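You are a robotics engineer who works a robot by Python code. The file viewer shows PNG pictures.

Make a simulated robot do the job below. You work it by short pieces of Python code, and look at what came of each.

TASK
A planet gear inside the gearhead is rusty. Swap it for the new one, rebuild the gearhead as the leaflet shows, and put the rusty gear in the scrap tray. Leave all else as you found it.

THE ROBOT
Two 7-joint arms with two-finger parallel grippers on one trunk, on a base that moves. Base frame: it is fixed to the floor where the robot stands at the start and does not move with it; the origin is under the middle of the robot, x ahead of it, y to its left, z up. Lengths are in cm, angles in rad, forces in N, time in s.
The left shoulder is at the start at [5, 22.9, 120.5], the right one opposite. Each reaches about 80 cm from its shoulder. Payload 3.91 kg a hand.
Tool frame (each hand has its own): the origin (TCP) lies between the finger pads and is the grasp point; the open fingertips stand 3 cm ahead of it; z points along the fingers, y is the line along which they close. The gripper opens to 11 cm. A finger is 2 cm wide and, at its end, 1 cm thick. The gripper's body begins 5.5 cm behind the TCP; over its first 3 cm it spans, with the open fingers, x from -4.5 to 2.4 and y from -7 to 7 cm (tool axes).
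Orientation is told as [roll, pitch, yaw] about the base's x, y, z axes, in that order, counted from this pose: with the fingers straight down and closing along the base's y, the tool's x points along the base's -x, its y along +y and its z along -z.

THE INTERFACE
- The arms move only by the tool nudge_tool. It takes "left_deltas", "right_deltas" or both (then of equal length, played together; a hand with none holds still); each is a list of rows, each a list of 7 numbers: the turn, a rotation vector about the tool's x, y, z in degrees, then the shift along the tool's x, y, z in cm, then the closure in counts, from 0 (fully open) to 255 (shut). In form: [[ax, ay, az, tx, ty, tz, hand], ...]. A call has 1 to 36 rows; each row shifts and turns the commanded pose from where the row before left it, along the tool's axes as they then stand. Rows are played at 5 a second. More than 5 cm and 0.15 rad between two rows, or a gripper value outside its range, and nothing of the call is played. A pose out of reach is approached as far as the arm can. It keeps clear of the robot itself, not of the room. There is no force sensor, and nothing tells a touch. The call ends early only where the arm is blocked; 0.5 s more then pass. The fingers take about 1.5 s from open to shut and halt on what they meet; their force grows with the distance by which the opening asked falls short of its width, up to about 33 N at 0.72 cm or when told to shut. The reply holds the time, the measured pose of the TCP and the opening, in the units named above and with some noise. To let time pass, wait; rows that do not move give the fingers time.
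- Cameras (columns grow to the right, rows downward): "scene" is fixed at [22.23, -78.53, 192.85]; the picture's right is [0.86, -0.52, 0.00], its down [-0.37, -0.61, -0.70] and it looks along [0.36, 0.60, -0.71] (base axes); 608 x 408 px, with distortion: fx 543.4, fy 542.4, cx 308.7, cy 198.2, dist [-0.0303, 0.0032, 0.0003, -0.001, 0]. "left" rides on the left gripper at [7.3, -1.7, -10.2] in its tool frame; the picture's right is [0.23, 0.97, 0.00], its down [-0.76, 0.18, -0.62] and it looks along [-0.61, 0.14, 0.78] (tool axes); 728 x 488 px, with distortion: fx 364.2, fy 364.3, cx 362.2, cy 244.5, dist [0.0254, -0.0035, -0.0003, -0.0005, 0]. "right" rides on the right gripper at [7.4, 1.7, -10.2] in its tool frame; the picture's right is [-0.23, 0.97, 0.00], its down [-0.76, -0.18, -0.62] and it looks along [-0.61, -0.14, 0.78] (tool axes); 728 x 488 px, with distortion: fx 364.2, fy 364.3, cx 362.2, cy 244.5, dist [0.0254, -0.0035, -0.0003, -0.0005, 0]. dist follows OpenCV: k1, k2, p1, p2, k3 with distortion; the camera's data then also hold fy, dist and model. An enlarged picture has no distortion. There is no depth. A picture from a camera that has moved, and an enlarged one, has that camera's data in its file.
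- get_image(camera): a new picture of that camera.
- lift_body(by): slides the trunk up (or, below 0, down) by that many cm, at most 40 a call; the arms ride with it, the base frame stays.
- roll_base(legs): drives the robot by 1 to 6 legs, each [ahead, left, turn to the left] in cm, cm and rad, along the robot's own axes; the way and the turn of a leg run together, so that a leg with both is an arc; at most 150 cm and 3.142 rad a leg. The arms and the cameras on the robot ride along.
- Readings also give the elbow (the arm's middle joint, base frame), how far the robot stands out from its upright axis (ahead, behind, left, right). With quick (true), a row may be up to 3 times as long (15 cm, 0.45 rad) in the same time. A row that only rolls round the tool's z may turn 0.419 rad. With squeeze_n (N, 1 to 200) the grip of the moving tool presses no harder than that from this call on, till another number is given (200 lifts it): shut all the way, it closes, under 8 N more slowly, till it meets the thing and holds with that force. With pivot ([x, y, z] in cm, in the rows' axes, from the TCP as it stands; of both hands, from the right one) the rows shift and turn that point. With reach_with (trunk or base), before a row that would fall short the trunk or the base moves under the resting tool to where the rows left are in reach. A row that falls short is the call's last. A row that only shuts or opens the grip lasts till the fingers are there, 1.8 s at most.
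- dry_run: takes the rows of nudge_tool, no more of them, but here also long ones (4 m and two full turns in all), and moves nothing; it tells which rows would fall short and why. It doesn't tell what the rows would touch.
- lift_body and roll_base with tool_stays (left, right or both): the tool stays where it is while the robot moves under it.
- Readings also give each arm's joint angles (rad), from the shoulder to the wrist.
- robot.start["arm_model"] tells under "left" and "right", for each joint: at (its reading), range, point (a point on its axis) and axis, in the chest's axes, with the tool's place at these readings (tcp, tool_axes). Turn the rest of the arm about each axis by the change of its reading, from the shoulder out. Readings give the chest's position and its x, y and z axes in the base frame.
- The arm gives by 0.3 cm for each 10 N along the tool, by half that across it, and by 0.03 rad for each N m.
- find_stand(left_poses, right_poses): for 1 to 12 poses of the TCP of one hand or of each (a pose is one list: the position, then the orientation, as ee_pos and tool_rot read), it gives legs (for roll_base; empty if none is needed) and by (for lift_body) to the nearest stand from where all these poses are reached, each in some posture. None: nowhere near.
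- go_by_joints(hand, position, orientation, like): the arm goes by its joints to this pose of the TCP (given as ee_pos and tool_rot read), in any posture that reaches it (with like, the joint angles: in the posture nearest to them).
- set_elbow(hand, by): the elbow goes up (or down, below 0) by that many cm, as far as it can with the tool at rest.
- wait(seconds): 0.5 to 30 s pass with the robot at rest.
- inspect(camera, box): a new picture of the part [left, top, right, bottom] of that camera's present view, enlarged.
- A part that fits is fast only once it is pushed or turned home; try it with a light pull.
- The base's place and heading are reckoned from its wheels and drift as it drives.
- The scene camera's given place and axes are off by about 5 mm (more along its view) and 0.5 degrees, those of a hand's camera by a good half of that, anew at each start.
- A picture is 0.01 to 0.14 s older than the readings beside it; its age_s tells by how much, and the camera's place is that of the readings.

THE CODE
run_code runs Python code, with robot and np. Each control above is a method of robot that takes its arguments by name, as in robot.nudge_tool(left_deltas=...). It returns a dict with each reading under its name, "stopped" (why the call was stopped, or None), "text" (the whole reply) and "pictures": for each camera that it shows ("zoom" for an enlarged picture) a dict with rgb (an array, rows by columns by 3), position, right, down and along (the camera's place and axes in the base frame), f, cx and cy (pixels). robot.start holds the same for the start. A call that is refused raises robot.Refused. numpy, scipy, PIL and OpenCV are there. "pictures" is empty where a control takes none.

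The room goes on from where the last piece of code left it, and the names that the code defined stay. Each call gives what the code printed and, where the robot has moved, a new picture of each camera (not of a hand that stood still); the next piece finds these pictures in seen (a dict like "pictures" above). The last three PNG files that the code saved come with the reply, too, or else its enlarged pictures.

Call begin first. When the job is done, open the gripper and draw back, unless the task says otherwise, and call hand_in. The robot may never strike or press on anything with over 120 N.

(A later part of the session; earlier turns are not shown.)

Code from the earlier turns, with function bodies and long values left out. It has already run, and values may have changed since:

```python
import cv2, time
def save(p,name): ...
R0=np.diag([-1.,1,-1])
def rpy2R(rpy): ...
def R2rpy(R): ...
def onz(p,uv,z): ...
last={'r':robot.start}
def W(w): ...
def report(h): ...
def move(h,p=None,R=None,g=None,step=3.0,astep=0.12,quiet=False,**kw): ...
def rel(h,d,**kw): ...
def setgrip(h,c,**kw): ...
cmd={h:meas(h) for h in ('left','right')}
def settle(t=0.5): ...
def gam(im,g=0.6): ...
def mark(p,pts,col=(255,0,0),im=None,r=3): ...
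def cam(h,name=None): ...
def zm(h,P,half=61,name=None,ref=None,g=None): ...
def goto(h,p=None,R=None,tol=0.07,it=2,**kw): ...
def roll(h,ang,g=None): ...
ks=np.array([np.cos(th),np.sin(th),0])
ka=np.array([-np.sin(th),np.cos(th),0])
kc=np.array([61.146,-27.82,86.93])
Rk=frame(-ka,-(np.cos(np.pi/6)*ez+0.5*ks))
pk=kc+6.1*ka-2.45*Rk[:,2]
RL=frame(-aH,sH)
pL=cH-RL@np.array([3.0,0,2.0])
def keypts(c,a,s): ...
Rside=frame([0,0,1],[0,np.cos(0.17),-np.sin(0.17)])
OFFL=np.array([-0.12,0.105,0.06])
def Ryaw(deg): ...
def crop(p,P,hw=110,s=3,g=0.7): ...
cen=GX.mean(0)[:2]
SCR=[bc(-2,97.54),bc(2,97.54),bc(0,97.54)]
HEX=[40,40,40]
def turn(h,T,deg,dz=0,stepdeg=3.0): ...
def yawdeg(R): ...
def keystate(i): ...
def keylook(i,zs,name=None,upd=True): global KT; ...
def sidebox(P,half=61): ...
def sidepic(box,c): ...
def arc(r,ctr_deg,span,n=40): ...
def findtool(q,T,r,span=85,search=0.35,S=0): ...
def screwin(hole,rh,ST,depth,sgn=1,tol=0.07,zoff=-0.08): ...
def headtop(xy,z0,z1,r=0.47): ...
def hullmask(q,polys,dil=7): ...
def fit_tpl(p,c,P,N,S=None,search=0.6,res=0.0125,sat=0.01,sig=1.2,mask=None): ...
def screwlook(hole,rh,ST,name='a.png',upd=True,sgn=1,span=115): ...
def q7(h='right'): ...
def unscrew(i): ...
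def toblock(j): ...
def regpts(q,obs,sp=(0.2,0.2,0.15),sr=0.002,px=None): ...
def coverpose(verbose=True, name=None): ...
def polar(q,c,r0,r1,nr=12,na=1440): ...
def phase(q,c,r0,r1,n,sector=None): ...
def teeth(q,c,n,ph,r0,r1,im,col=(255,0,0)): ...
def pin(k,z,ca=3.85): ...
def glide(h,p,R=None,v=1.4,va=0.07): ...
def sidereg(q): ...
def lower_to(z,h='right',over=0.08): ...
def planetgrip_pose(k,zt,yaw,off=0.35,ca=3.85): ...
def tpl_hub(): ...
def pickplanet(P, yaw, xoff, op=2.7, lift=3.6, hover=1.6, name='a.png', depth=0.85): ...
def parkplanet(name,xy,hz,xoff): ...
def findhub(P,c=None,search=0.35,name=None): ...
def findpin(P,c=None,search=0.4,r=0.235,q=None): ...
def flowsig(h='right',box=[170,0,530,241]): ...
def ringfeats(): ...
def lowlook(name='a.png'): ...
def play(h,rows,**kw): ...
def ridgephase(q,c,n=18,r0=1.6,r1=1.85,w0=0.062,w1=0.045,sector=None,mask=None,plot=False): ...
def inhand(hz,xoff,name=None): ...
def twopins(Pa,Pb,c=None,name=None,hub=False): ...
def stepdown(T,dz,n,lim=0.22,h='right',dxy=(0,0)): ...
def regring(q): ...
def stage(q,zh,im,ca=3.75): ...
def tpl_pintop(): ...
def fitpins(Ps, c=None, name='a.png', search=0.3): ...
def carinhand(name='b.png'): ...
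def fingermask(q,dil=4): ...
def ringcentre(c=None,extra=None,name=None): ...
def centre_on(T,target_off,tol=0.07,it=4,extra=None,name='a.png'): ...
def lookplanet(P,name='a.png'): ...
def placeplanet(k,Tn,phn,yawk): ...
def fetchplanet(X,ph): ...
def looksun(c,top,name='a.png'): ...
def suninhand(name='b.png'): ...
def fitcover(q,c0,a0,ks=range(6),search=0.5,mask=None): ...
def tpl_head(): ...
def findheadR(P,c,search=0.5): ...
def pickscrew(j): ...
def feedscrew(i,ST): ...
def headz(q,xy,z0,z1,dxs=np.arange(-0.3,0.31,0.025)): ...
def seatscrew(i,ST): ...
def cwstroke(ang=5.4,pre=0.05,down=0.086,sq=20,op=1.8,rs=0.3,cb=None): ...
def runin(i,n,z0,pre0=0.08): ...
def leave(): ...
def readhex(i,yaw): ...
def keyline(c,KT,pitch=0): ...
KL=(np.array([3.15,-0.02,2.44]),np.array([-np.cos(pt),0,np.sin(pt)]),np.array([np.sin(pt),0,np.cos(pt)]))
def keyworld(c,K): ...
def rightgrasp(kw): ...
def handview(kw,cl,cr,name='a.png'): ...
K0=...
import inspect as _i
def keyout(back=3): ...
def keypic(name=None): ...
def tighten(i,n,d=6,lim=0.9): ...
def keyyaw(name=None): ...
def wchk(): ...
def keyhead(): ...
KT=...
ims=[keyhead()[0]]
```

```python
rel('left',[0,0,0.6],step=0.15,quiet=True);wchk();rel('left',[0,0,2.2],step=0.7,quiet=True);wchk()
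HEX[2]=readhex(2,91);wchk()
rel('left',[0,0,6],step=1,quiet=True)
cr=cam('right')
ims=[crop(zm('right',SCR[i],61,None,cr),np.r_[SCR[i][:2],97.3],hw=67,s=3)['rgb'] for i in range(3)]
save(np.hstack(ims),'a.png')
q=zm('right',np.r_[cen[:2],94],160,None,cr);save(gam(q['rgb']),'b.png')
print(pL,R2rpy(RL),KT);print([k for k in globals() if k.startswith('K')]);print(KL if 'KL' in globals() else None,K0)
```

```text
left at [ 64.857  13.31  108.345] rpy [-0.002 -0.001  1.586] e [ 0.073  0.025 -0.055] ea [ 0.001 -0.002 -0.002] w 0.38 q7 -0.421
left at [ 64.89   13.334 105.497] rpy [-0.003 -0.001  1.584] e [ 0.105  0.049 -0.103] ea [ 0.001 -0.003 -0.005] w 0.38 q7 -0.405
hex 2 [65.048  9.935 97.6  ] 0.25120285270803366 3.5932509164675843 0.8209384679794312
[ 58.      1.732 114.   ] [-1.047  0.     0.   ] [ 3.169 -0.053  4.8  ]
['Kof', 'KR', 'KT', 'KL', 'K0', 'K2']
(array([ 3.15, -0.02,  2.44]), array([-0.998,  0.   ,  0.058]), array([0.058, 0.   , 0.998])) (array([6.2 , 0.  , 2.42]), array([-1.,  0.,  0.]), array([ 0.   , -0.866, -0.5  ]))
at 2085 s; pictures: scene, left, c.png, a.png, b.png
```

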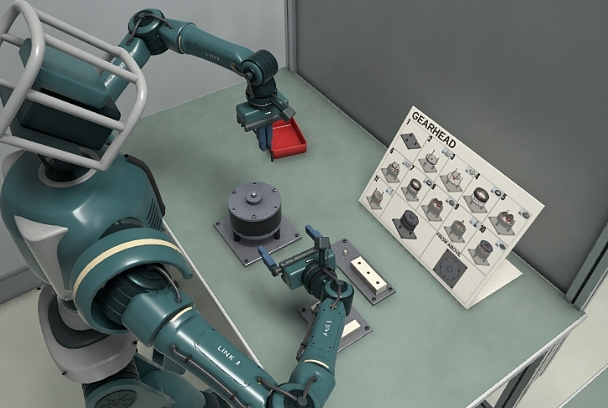

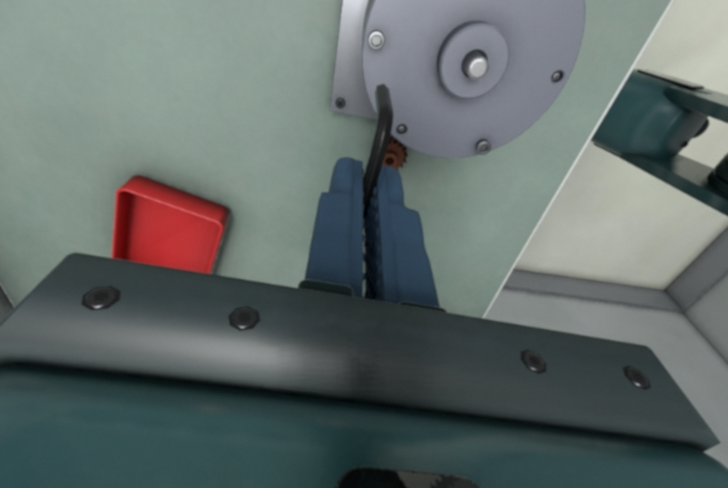

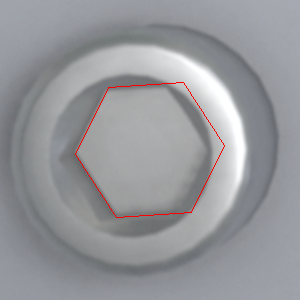

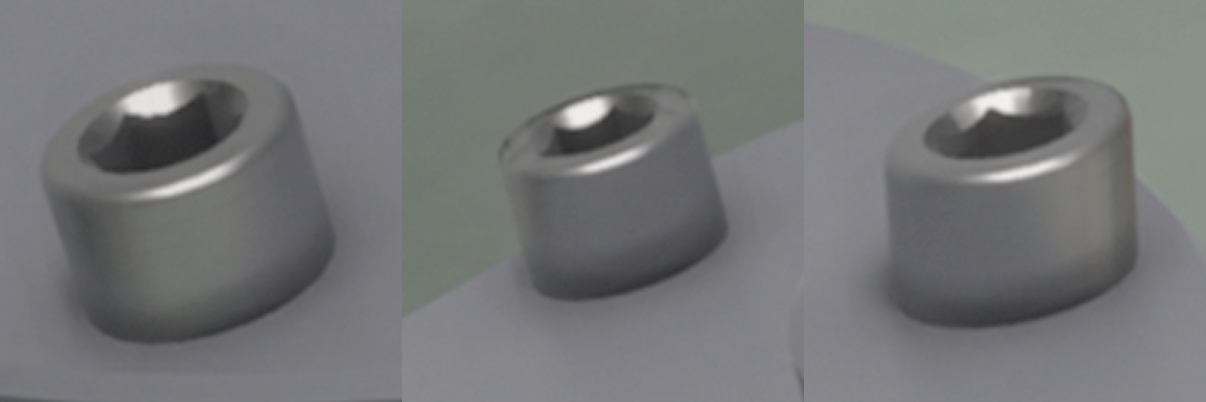

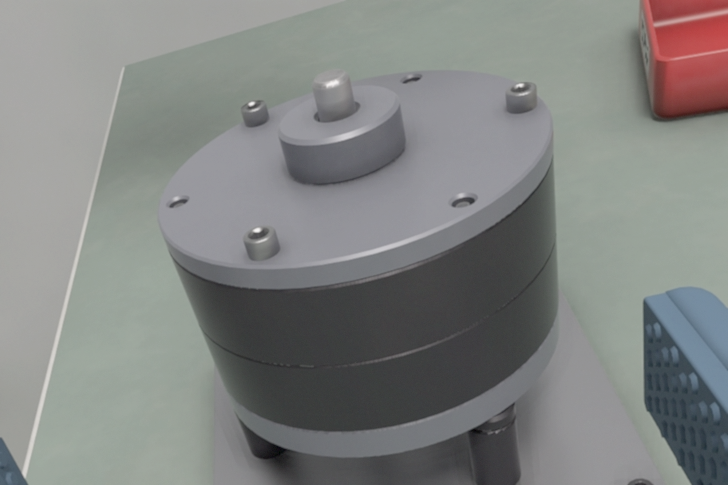

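```python
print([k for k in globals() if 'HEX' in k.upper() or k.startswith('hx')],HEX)
r=robot.inspect(camera='scene',box=[355,100,550,315]);p=r['pictures']['zoom'];print(p['rgb'].shape)
save(cv2.resize(p['rgb'],None,fx=2,fy=2,interpolation=cv2.INTER_CUBIC),'a.png')
r=robot.inspect(camera='scene',box=[355,175,470,290]);p=r['pictures']['zoom']
save(cv2.resize(p['rgb'],None,fx=2,fy=2,interpolation=cv2.INTER_CUBIC),'b.png')
r=robot.inspect(camera='scene',box=[430,180,545,295]);p=r['pictures']['zoom']
save(cv2.resize(p['rgb'],None,fx=2,fy=2,interpolation=cv2.INTER_CUBIC),'c.png')
```

```text
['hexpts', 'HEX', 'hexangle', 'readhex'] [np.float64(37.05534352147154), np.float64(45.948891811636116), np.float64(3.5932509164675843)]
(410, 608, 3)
at 2085 s; pictures: a.png, b.png, c.png
```

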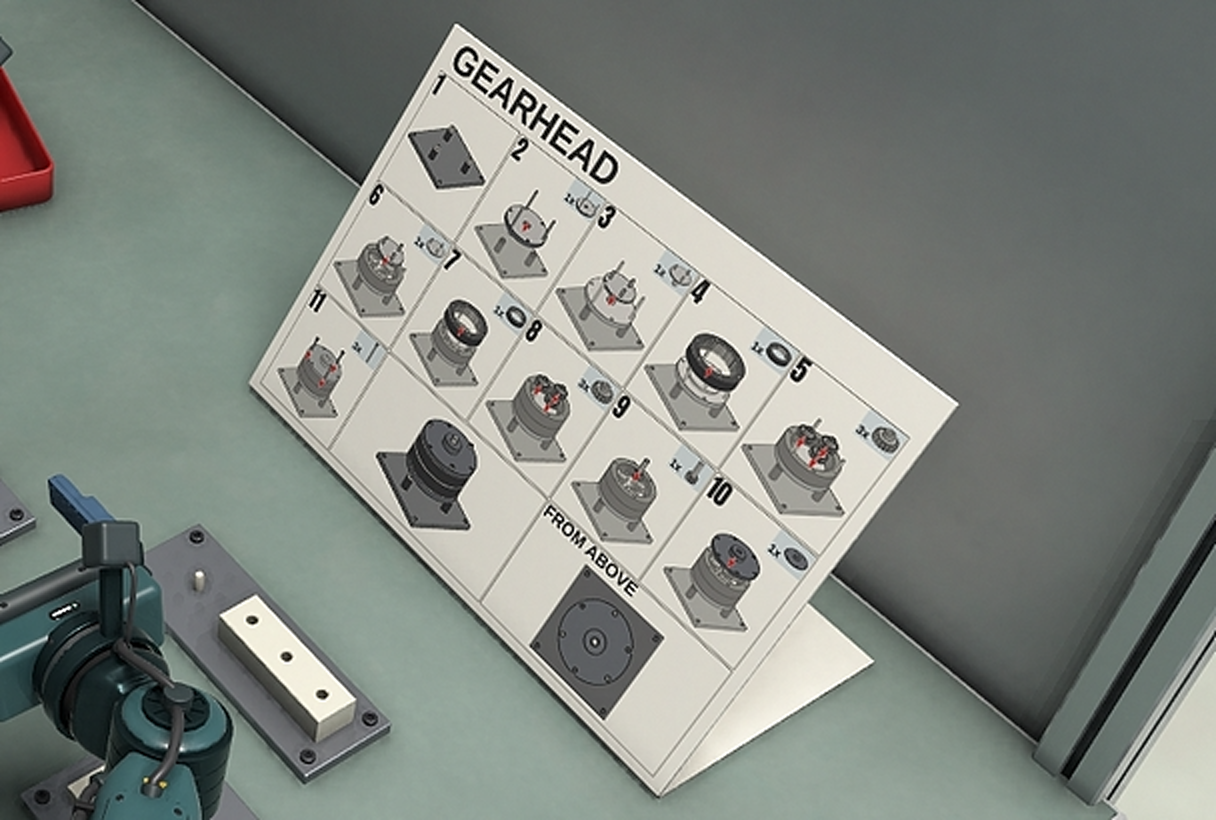

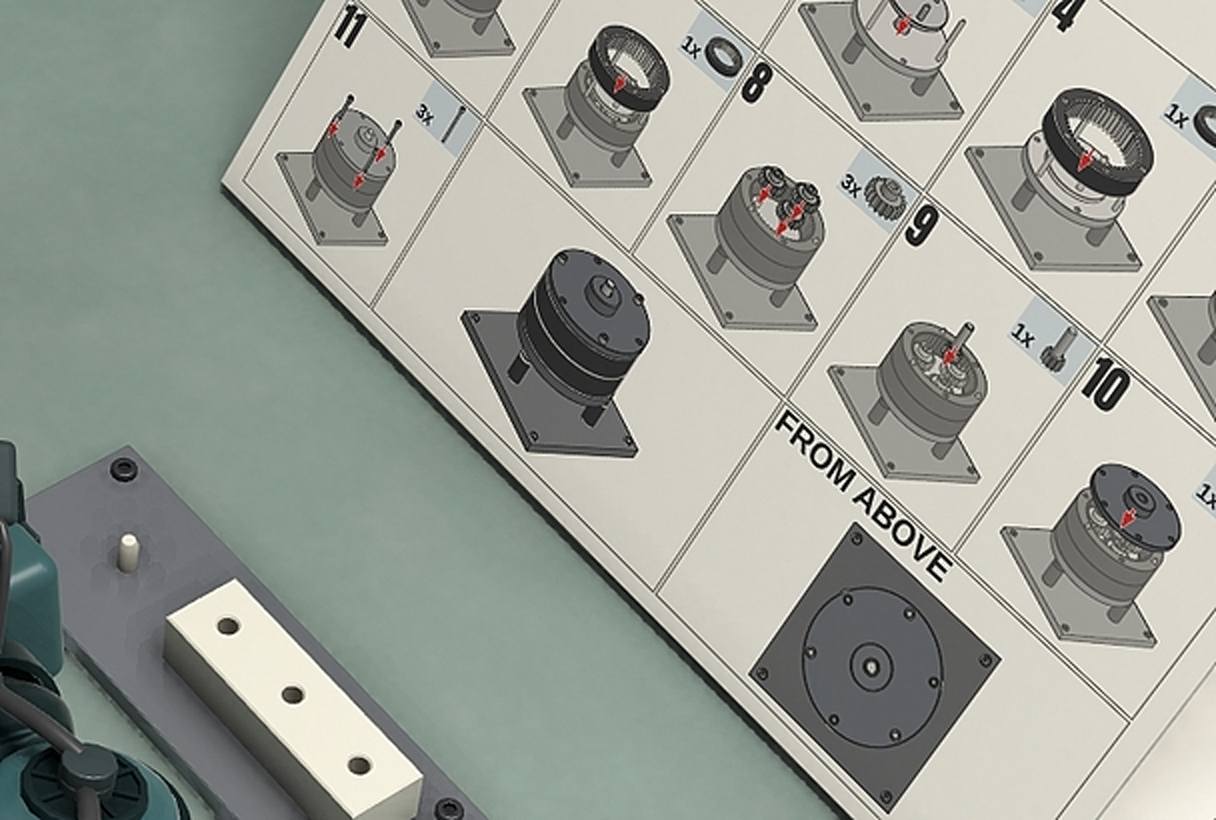

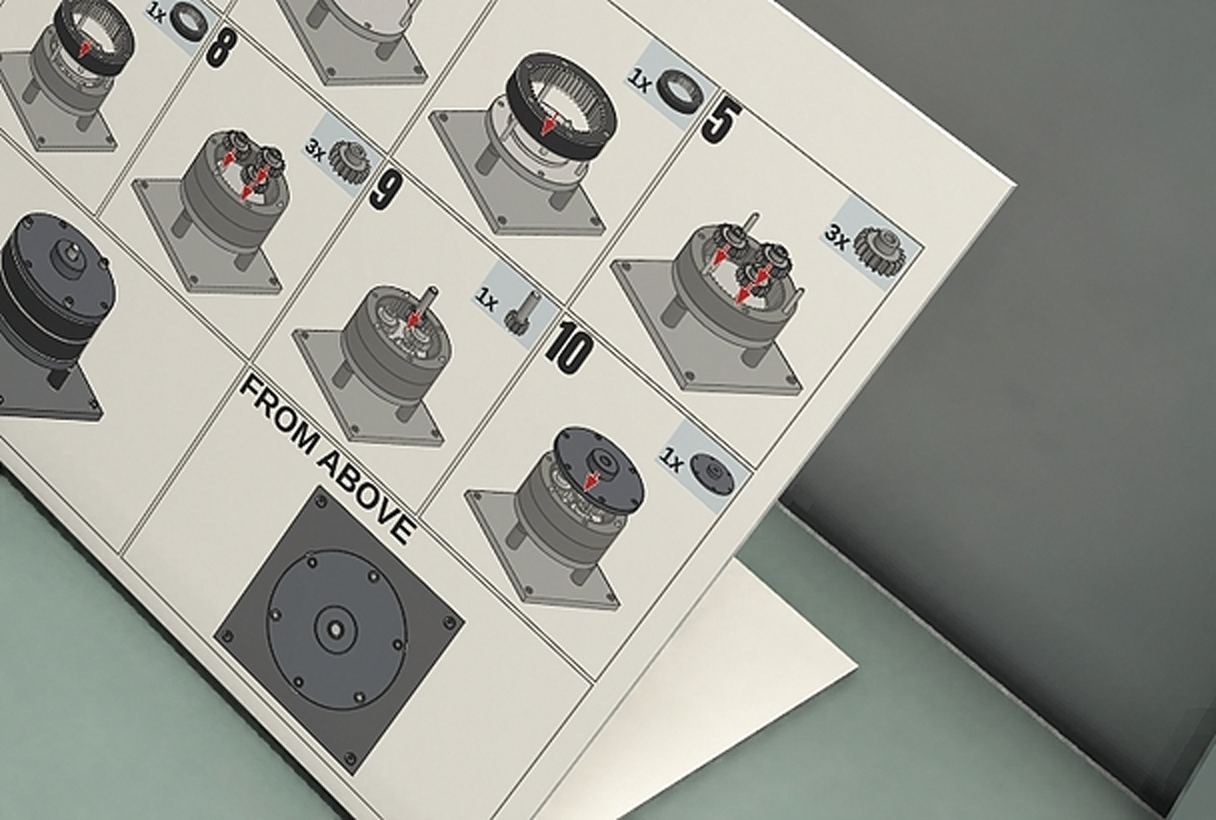

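```python
move('right',[59,-16,108],Rside,g=W(2.0),quiet=True)
glide('left',[60,6,114],Ryaw(0),v=1.4,va=0.1);glide('left',pL,RL,v=1.4,va=0.1);wchk()
cl=goto('left',pL,RL,it=0)
KL=(np.array([3.085,-0.05,1.5]),np.array([-0.9997,0,0.026]),np.array([0.026,0,0.9997]))
kw=keyworld(cl,KL);pR,RR=rightgrasp(kw);print(pR,R2rpy(RR))
cr=goto('right',pR-OFFL-9*RR[:,2],RR,it=0)
handview(kw,cl,cr)
```

```text
left at [ 58.126   1.815 113.977] rpy [-1.046 -0.004 -0.003] e [ 0.126  0.083 -0.023] ea [ 0.001 -0.004 -0.003] w 0.38 q7 -1.998
[ 61.195  -1.754 114.406] [ 1.049  0.009 -0.026]
right at [ 61.342  -9.591 118.767] rpy [ 1.054  0.011 -0.022] e [ 0.184  0.067 -0.068] ea [0.006 0.002 0.003] w 1.96 q7 -2.288
at 2099 s; pictures: scene, right, left, a.png
```

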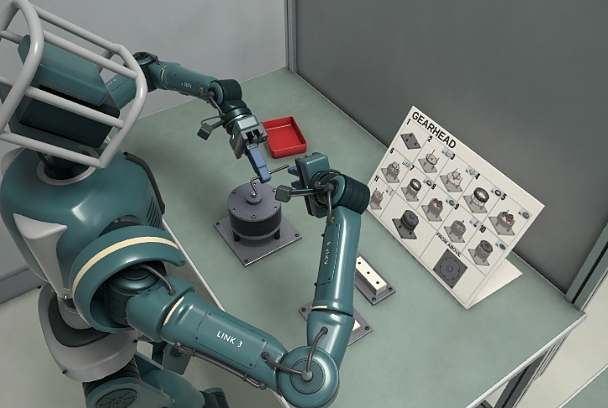

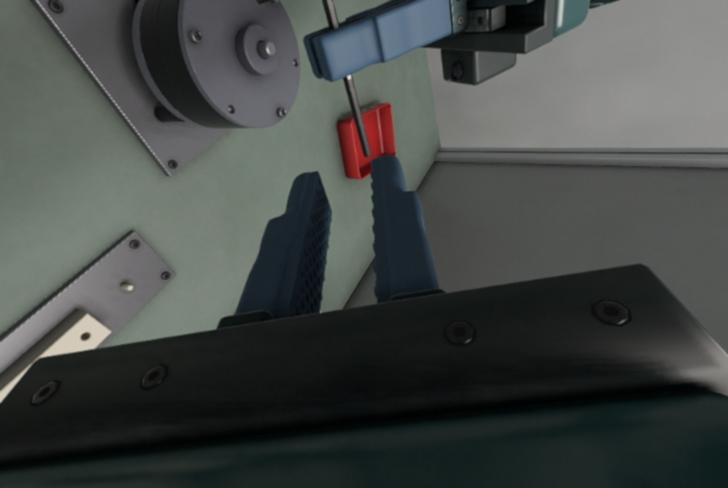

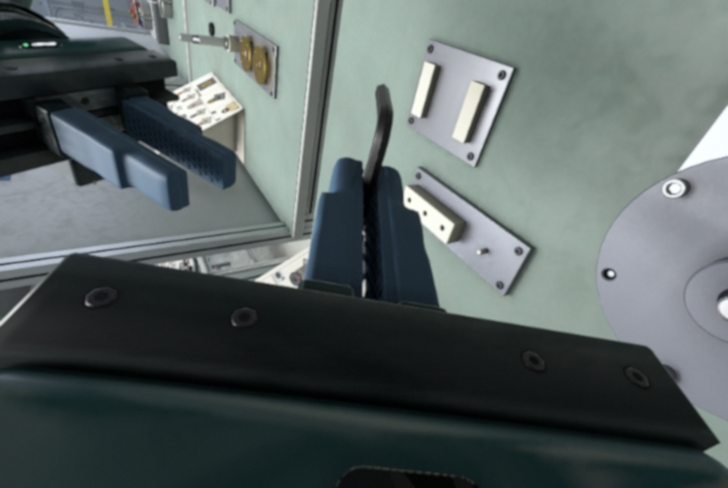

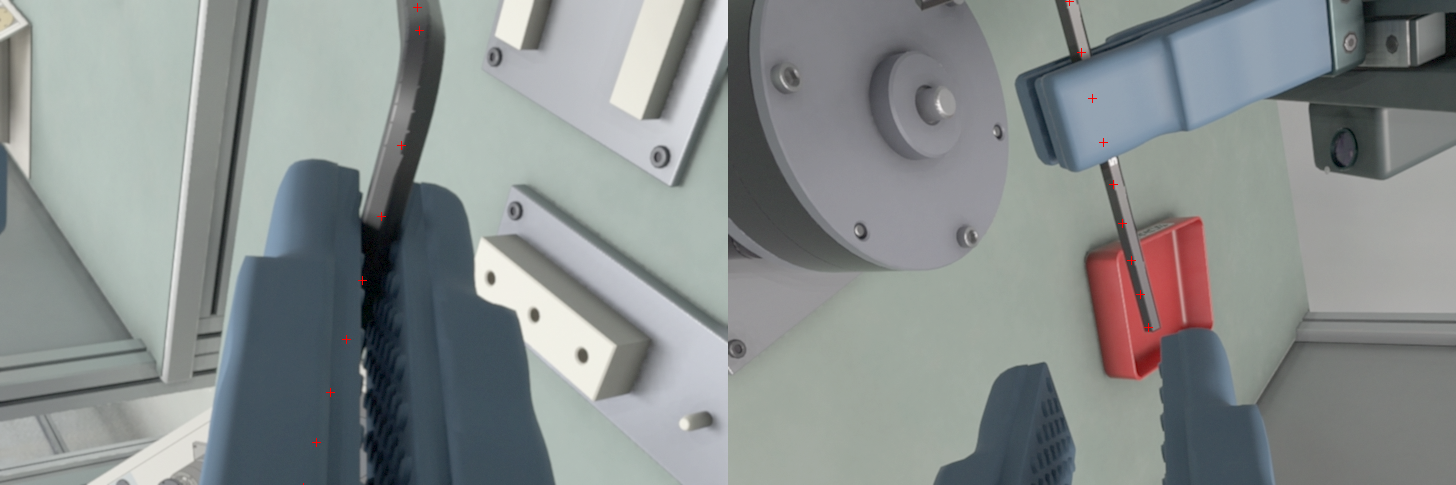

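```python
goto('right',pR-OFFL-3*RR[:,2],RR,it=0,step=1.5)
cl=cam('left');kw=keyworld(cl,KL);pR,RR=rightgrasp(kw)
cr=goto('right',pR-OFFL,RR,it=1,step=0.6);cl=cam('left');kw=keyworld(cl,KL)
print('corner in right tool',cr['hR'].T@(kw[0]-OFFL-cr['hp']),cr['hR'].T@kw[1],cr['hR'].T@kw[2])
handview(kw,cl,cr)
q=zm('right',cr['hp']+cr['hR']@np.array([0,0,2.4]),70,None,cr);save(mark(q,[p-OFFL for p in keypts(*kw)],im=gam(q['rgb'])),'b.png')
```

```text
right at [ 61.312  -4.439 115.714] rpy [ 1.054  0.01  -0.024] e [ 0.049  0.02  -0.129] ea [0.005 0.001 0.001] w 1.96 q7 -2.204
right at [ 61.457  -2.019 114.365] rpy [ 1.05   0.003 -0.023] e [ 0.159 -0.134  0.018] ea [ 0.001 -0.006  0.002] w 1.96 q7 -2.157
corner in right tool [6.363 0.089 2.54 ] [-1.    -0.007  0.001] [ 0.005 -0.865 -0.501]
at 2104 s; pictures: scene, right, a.png, b.png
```

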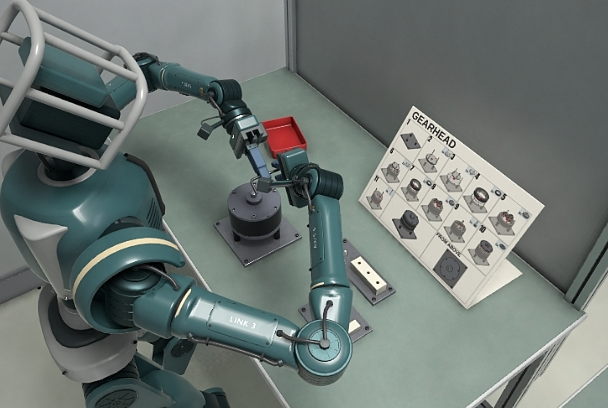

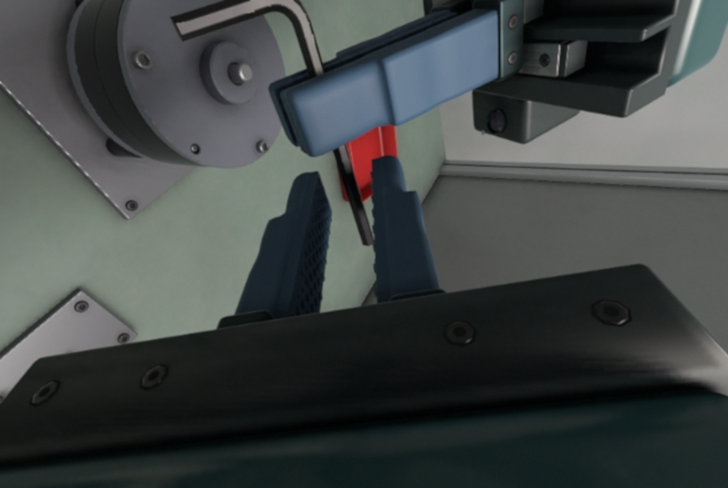

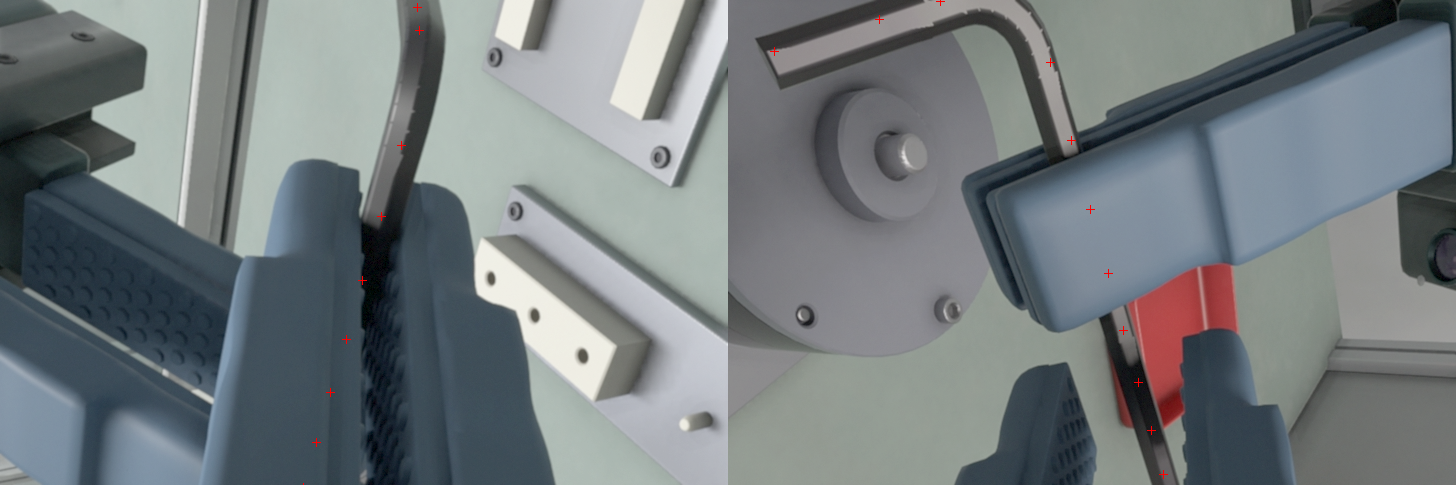

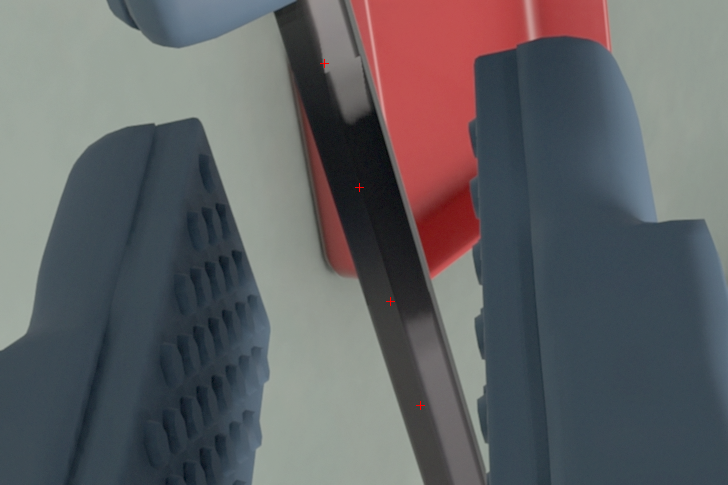

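```python
rel('right',RR@np.array([0.1,0.08,0.14]),step=0.1,quiet=True);settle()
cr=cam('right');cl=cam('left');kw=keyworld(cl,KL)
print('corner in right tool',cr['hR'].T@(kw[0]-OFFL-cr['hp']),cr['hR'].T@kw[1],cr['hR'].T@kw[2])
setgrip('right',255);settle()
cr=cam('right');cl=cam('left');kw=keyworld(cl,KL)
print('corner in right tool',cr['hR'].T@(kw[0]-OFFL-cr['hp']),cr['hR'].T@kw[1],cr['hR'].T@kw[2],last['r']['left_gripper_width'])
handview(kw,cl,cr)
```

```text
corner in right tool [ 6.179 -0.072  2.315] [-1.    -0.006  0.001] [ 0.005 -0.866 -0.501]
right width 0.41
corner in right tool [ 6.166 -0.072  2.378] [-1.    -0.015  0.   ] [ 0.013 -0.866 -0.5  ] 0.38
at 2107 s; pictures: scene, right, a.png
```

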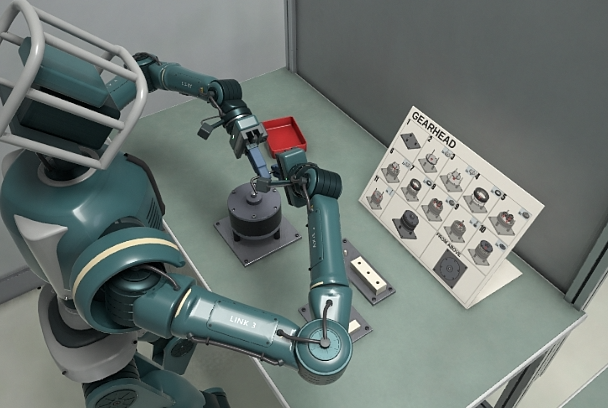

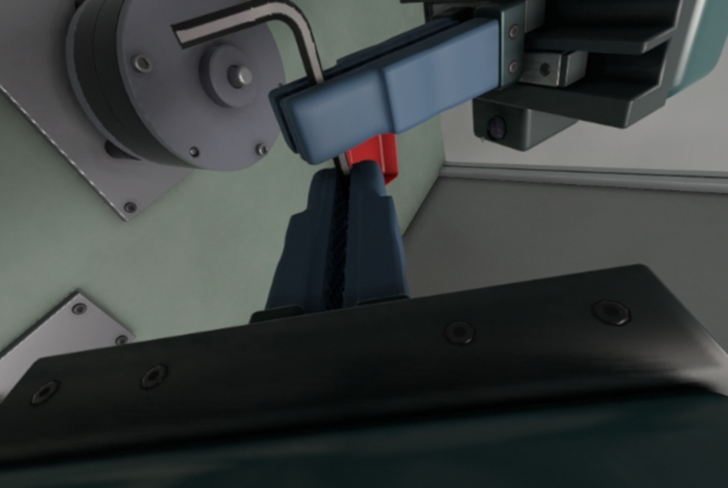

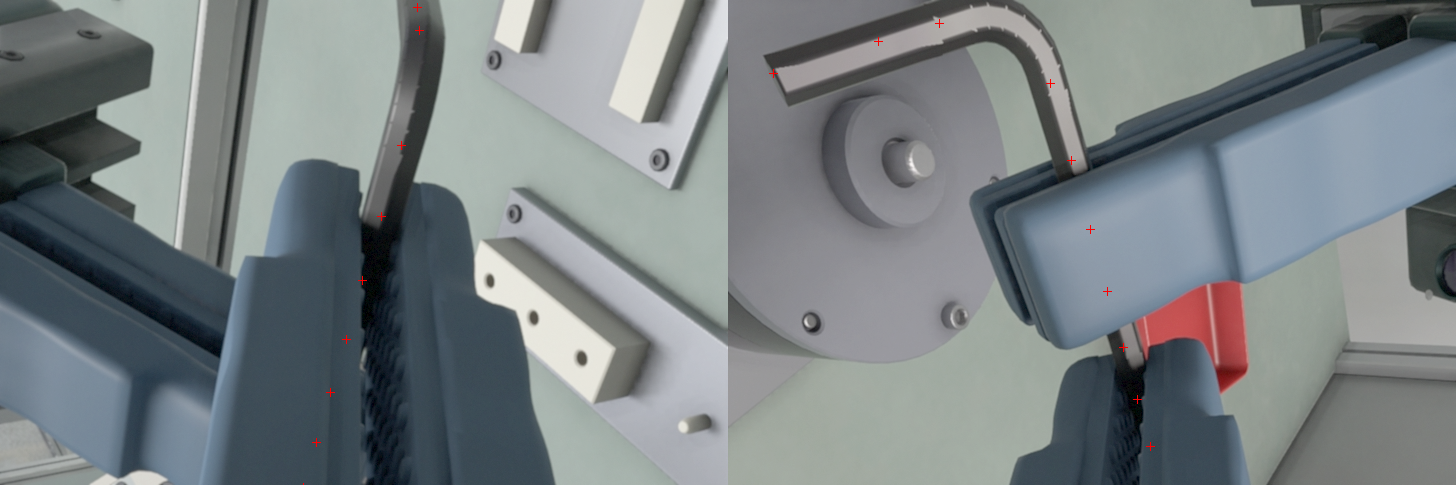

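```python
setgrip('left',W(2.0))
rel('left',-7*cmd['left'][1][:,2],step=1.0,quiet=True);settle()
KR=(np.array([6.18,0,2.36]),np.array([-1.,0,0]),np.array([0,-0.866,-0.5]))
cr=cam('right');cl=cam('left');kw=keyworld(cr,KR);print(last['r']['right_gripper_width'])
q1=zm('left',kw[0]+OFFL+3*kw[1],130,None,cl);q2=zm('right',kw[0]+3*kw[1]+kw[2],170,None,cr)
save(np.hstack([mark(q1,[p+OFFL for p in keypts(*kw)],im=gam(q1['rgb'])),mark(q2,keypts(*kw),im=gam(q2['rgb']))]),'a.png')
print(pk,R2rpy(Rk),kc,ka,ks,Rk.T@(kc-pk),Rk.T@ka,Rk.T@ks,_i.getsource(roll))
```

```text
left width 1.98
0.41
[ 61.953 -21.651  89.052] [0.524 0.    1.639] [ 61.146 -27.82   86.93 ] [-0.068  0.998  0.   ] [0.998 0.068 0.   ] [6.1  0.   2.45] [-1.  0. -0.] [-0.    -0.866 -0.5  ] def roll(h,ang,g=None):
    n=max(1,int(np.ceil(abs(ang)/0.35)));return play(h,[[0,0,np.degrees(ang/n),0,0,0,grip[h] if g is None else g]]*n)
at 2110 s; pictures: scene, left, a.png
```

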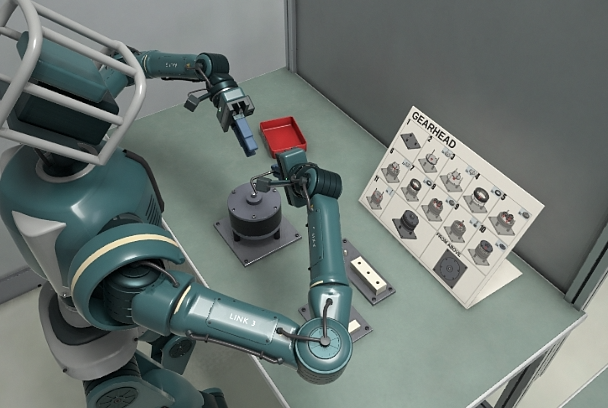

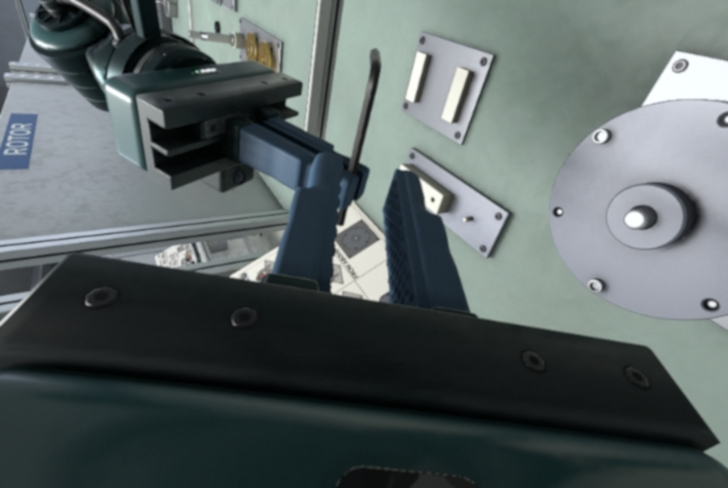

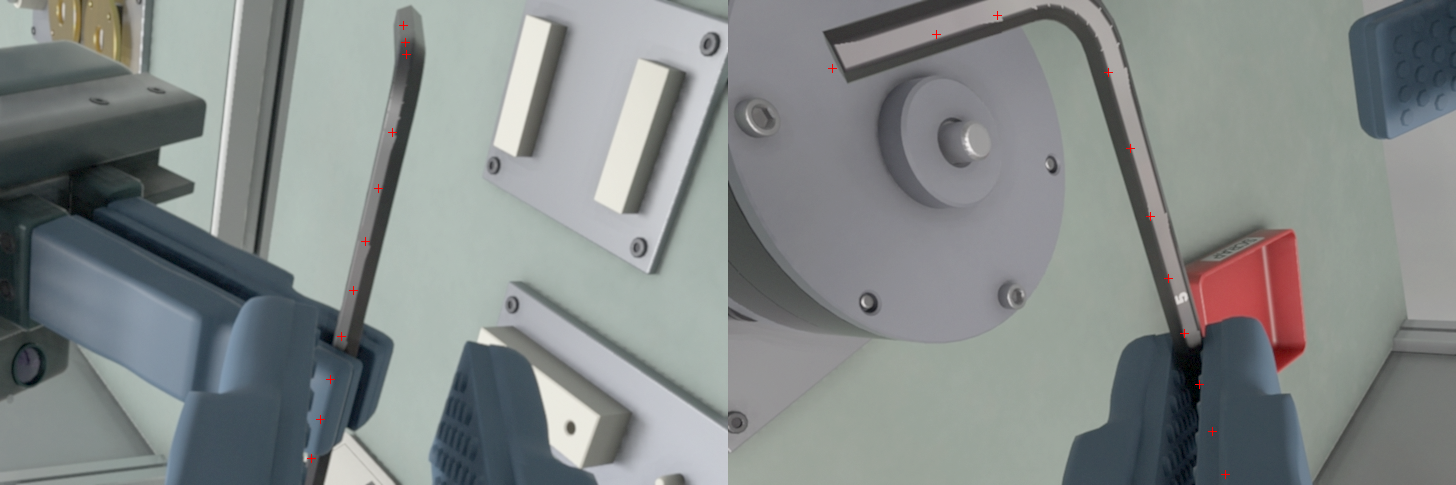

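```python
KR=(np.array([6.32,0.04,2.42]),KR[1],KR[2])
glide('right',[61.5,-20,106],R0,v=1.4,va=0.09)
n=26;play('right',[[0,0,np.degrees(4.644/n),0,0,0,255]]*n)
report('right');print(q7('right'),last['r']['right_gripper_width'])
pk2=kc-Rk@KR[0];print(pk2)
glide('right',pk2+[0,0,14],Rk);report('right')
```

```text
right p [ 61.56 -20.   106.01] rpy [-0.     0.002  1.643] err [0.06 0.   0.01] aerr [-0.002 -0.     0.004] w 0.41 q [ 1.691  0.949 -1.592  1.976 -1.478  1.614  2.534]
2.534 0.41
[ 61.958 -21.43   89.006]
right p [ 62.07 -21.39 103.17] rpy [0.523 0.003 1.641] err [0.112 0.04  0.164] aerr [-0.003 -0.001  0.002] w 0.41 q [ 1.649  0.749 -1.751  1.536 -1.164  1.843  2.313]
at 2123 s; pictures: scene, right
```

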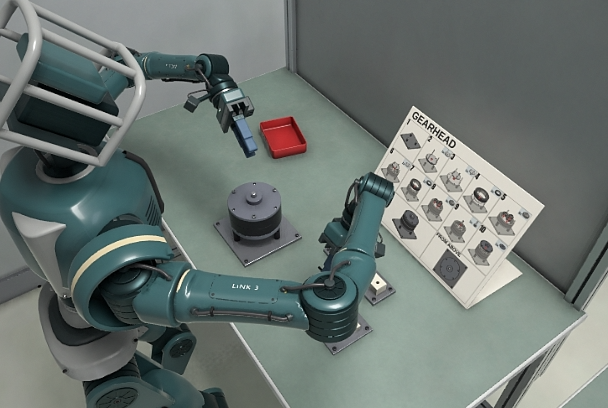

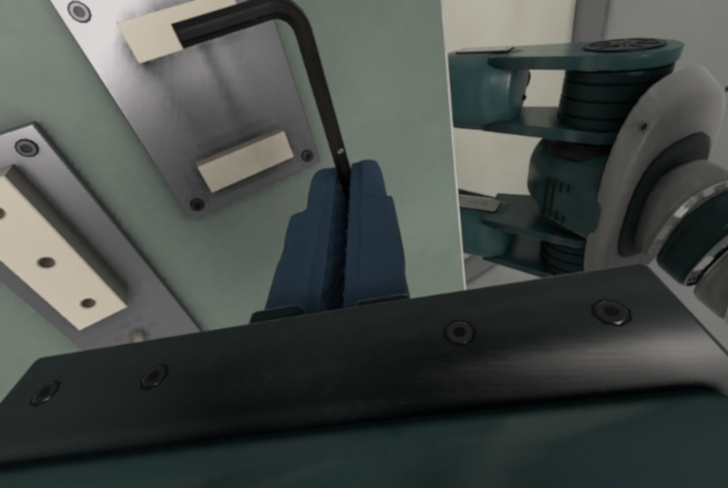

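```python
pk2=kc-0.1*ka-Rk@KR[0]
glide('right',pk2+[0,0,2.2],Rk,v=1.2);cr=goto('right',pk2+[0,0,2.0],Rk,it=1)
kw=keyworld(cr,KR);print(kw[0]-kc)
q=zm('right',kc+3*ka+ks,190,None,cr);im=mark(q,keypts(*kw),im=gam(q['rgb']));im=mark(q,keypts(kc-[0,0,0.25],ka,ks),(0,255,0),im);save(im,'a.png')
```

```text
right at [ 62.002 -21.476  90.949] rpy [0.523 0.003 1.641] e [ 0.037  0.054 -0.057] ea [-0.003 -0.001  0.002] w 0.41 q7 2.224
[ 0.058 -0.053  1.962]
at 2129 s; pictures: scene, right, a.png
```

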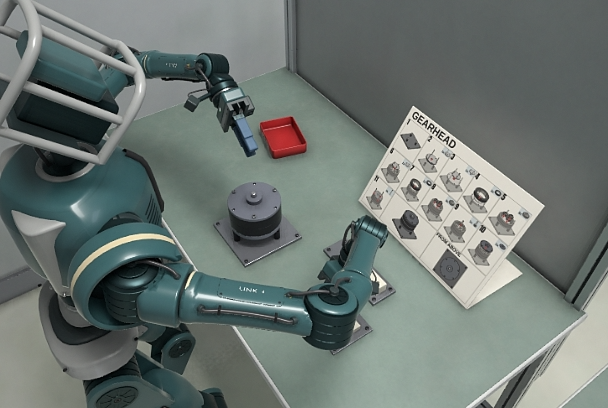

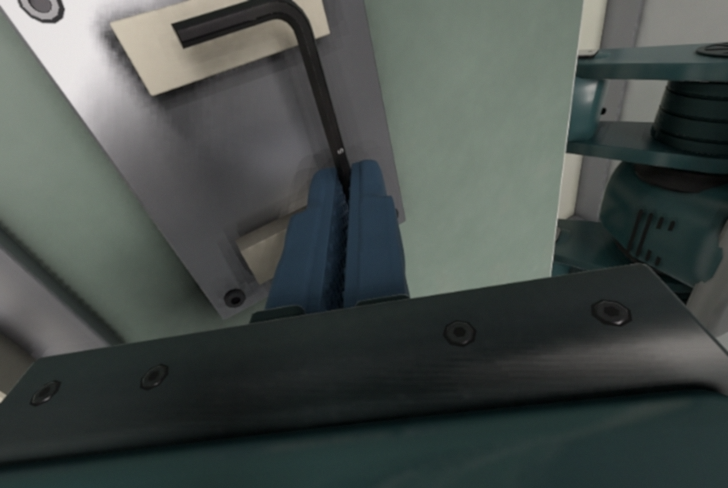

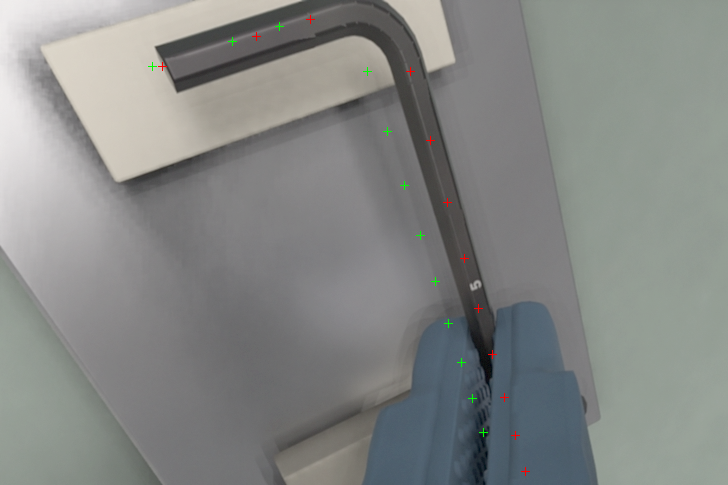

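```python
for uv in [(276,451),(400,392),(118,181),(455,62)]:
    P=onz(q,uv,86.68);print(uv,(P-kc)@ka,(P-kc)@ks)
print('finger edge a',(cr['hp']-kc)@ka+1)
rel('right',[-0.03,-0.04,-1.4],step=0.4,quiet=True);settle();cr=cam('right');kw=keyworld(cr,KR);print(kw[0]-kc)
rel('right',[0,0,-(kw[0]-kc)[2]+0.03],step=0.15,quiet=True);settle();cr=cam('right');kw=keyworld(cr,KR);print(kw[0]-kc,last['r']['right_gripper_width'])
q=zm('right',kc+3*ka+ks,190,None,cr);im=mark(q,keypts(*kw),im=gam(q['rgb']));im=mark(q,keypts(kc,ka,ks),(0,255,0),im);save(im,'a.png')
```

```text
(276, 451) 6.984495709253353 4.477402984656462
(400, 392) 7.010636611005379 1.5584749439429544
(118, 181) 1.3236753738261129 4.585597582176239
(455, 62) 1.3180545523136848 -1.6756234628569528
finger edge a 7.271504926558318
[ 0.03  -0.129  0.501]
[ 0.031 -0.071  0.24 ] 0.41
at 2132 s; pictures: scene, right, a.png
```

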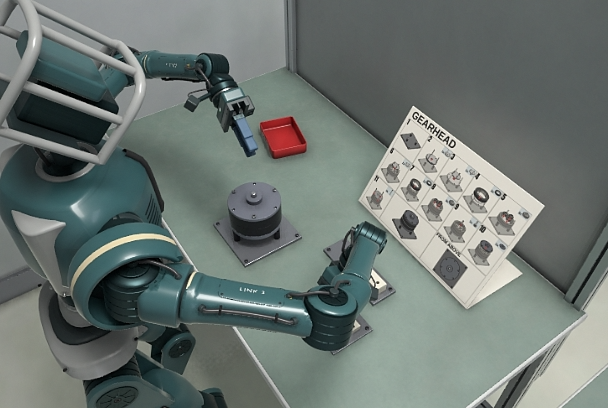

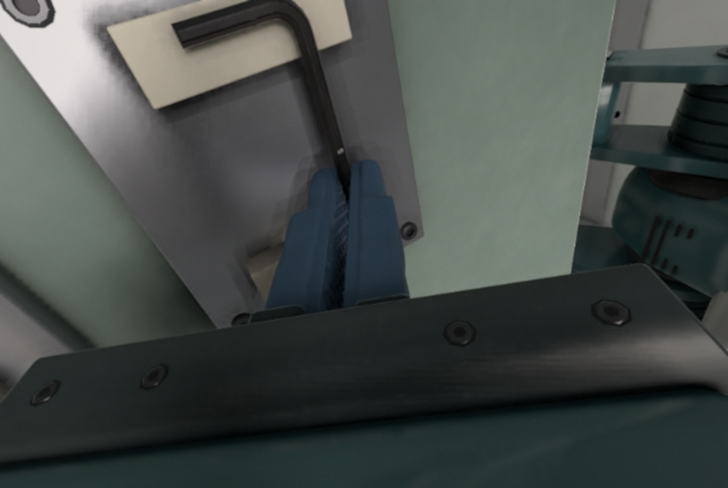

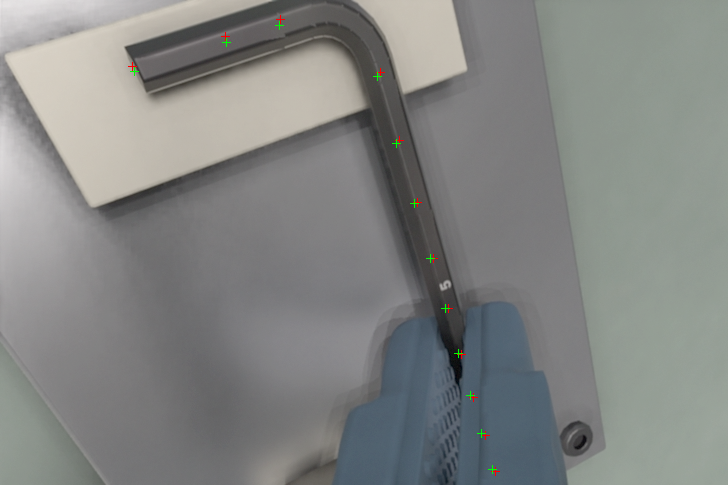

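```python
print(cmd['right'][0]-cr['hp'])
rel('right',[0,0,-0.12],step=0.06,quiet=True);settle();cr=cam('right');kw=keyworld(cr,KR);print(kw[0]-kc,last['r']['right_gripper_width'],cmd['right'][0]-cr['hp'],R2rpy(cr['hR']))
q=zm('right',kc+3*ka+ks,190,None,cr);im=mark(q,keypts(*kw),im=gam(q['rgb']));im=mark(q,keypts(kc,ka,ks),(0,255,0),im);save(im,'a.png')
```

```text
[-0.047 -0.074 -0.096]
[ 0.27  -0.091  0.172] 0.41 [-0.279 -0.047 -0.175] [ 0.524 -0.002  1.641]
at 2133 s; pictures: scene, a.png
```

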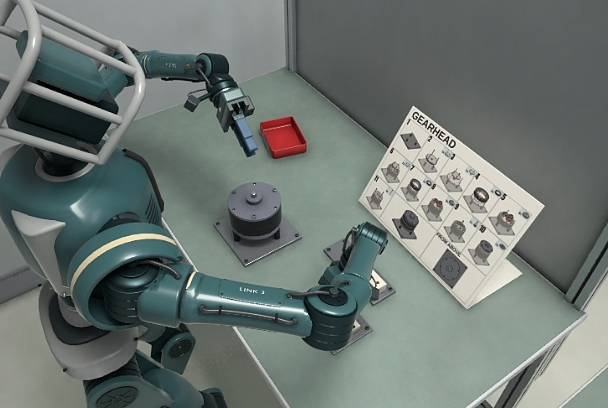

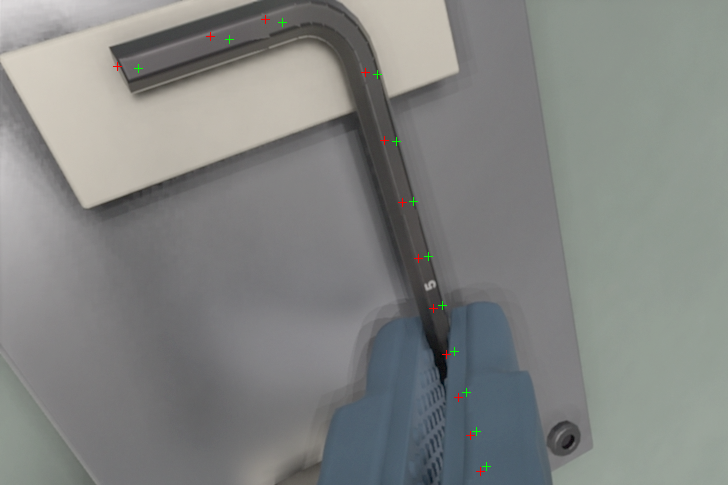

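```python
rel('right',[0,0,0.06],step=0.06,quiet=True)
play('right',[[0,0,0,0,0,0,W(1.2)]]*5);print(last['r']['right_gripper_width'])
settle();cr=cam('right');q=zm('right',kc+3*ka+ks,190,None,cr);save(mark(q,keypts(kc,ka,ks),(0,255,0),gam(q['rgb'])),'a.png')
rel('right',-1.5*Rk[:,2],step=0.3,quiet=True);rel('right',-5*Rk[:,2],step=1.0,quiet=True);settle()
cr=cam('right');q=zm('right',kc+4*ka+ks,190,None,cr);save(mark(q,keypts(kc,ka,ks),(0,255,0),gam(q['rgb'])),'b.png')
```

```text
1.18
at 2138 s; pictures: scene, right, a.png, b.png
```

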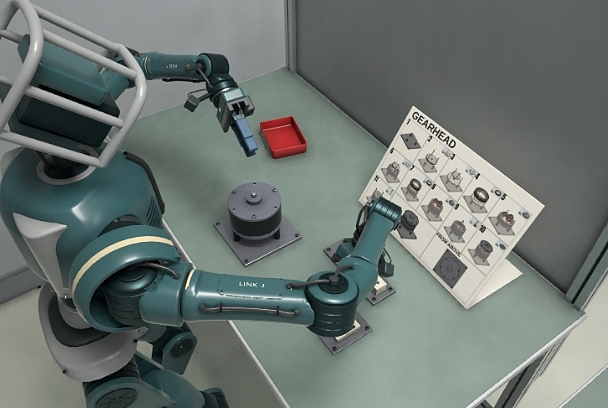

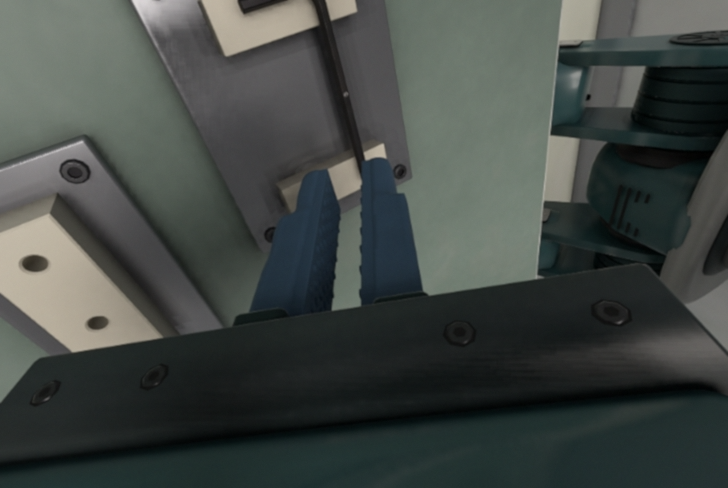

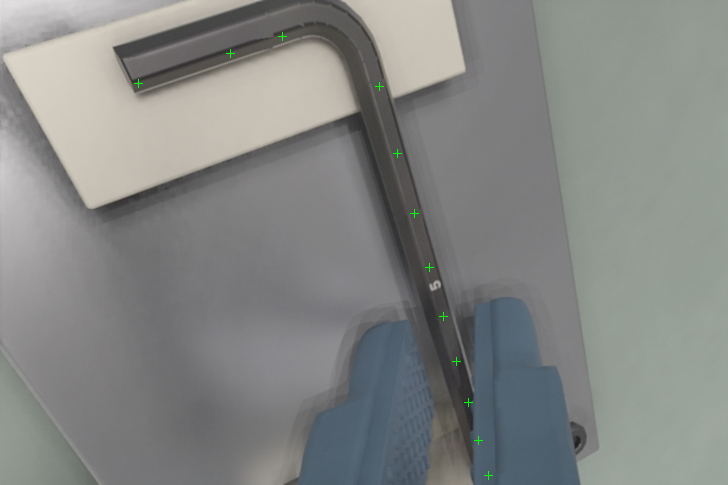

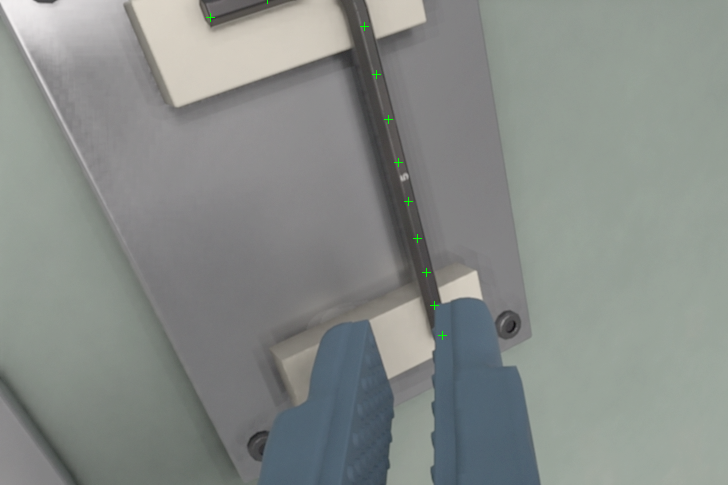

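```python
move('right',[61.5,-22,108],Ryaw(93.9),quiet=True);roll('right',-4.644);move('right',[52,-24,112],R0,g=0)
move('left',[62,20,116],Ryaw(0),g=0,quiet=True)
Rt=rpy2R([0,-0.35,0.6])
cA=goto('left',[76,35,108],Rt,it=0);save(gam(cA['rgb']),'a.png')
print(robot.find_stand(left_poses=[[84,40,90,0,0,0],[84,40,98,0,0,0]]))
print(last['r']['text'])
```

```text
right p [ 52.3  -23.92 112.11] rpy [-0.001  0.003 -0.002] err [0.3  0.08 0.11] aerr [-0.001  0.003 -0.002] w 11.0 q [ 1.772  1.208 -1.368  2.262 -1.258  1.82  -2.033]
left at [ 76.34   34.944 108.14 ] rpy [ 0.001 -0.354  0.59 ] e [ 0.34  -0.056  0.14 ] ea [ 0.003 -0.003 -0.01 ] w 10.95 q7 -1.918
{'stopped': None, 'text': 'legs: [[0.0, 15.0, 0.0], [0.0, 0.0, -0.524]]\nby: -10.0', 'legs': [[0.0, 15.0, 0.0], [0.0, 0.0, -0.524]], 'by': -10.0, 'pictures': {}}
time: 2149.9
left_ee_pos: [76.45, 34.97, 108.11]
left_tool_rot: [0.001, -0.353, 0.59]
left_gripper_width: 10.95
left_joint angles: [1.712, 0.871, -1.595, 1.518, -1.817, 1.539, -1.918]
left_elbow: [45.3, 47.28, 123.08]
right_ee_pos: [52.29, -23.88, 112.11]
right_tool_rot: [0.0, 0.0, -0.001]
right_gripper_width: 11.0
right_joint angles: [1.805, 1.21, -1.407, 2.264, -1.257, 1.806, -2.035]
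right_elbow: [37.34, -49.05, 123.27]
trunk travel left (down, up): [-42.1, 8.2]
robot x, y, heading: [19.74, 1.71, 0.004]
stands out: [61.9, 29.5, 51.6, 57.5]
chest position: [19.72, 2.0, 120.14]
chest axes: [[1.0, 0.0062, 0.0], [-0.0062, 1.0, 0.0], [0.0, 0.0, 1.0]]
at 2150 s; pictures: scene, right, left, a.png
```

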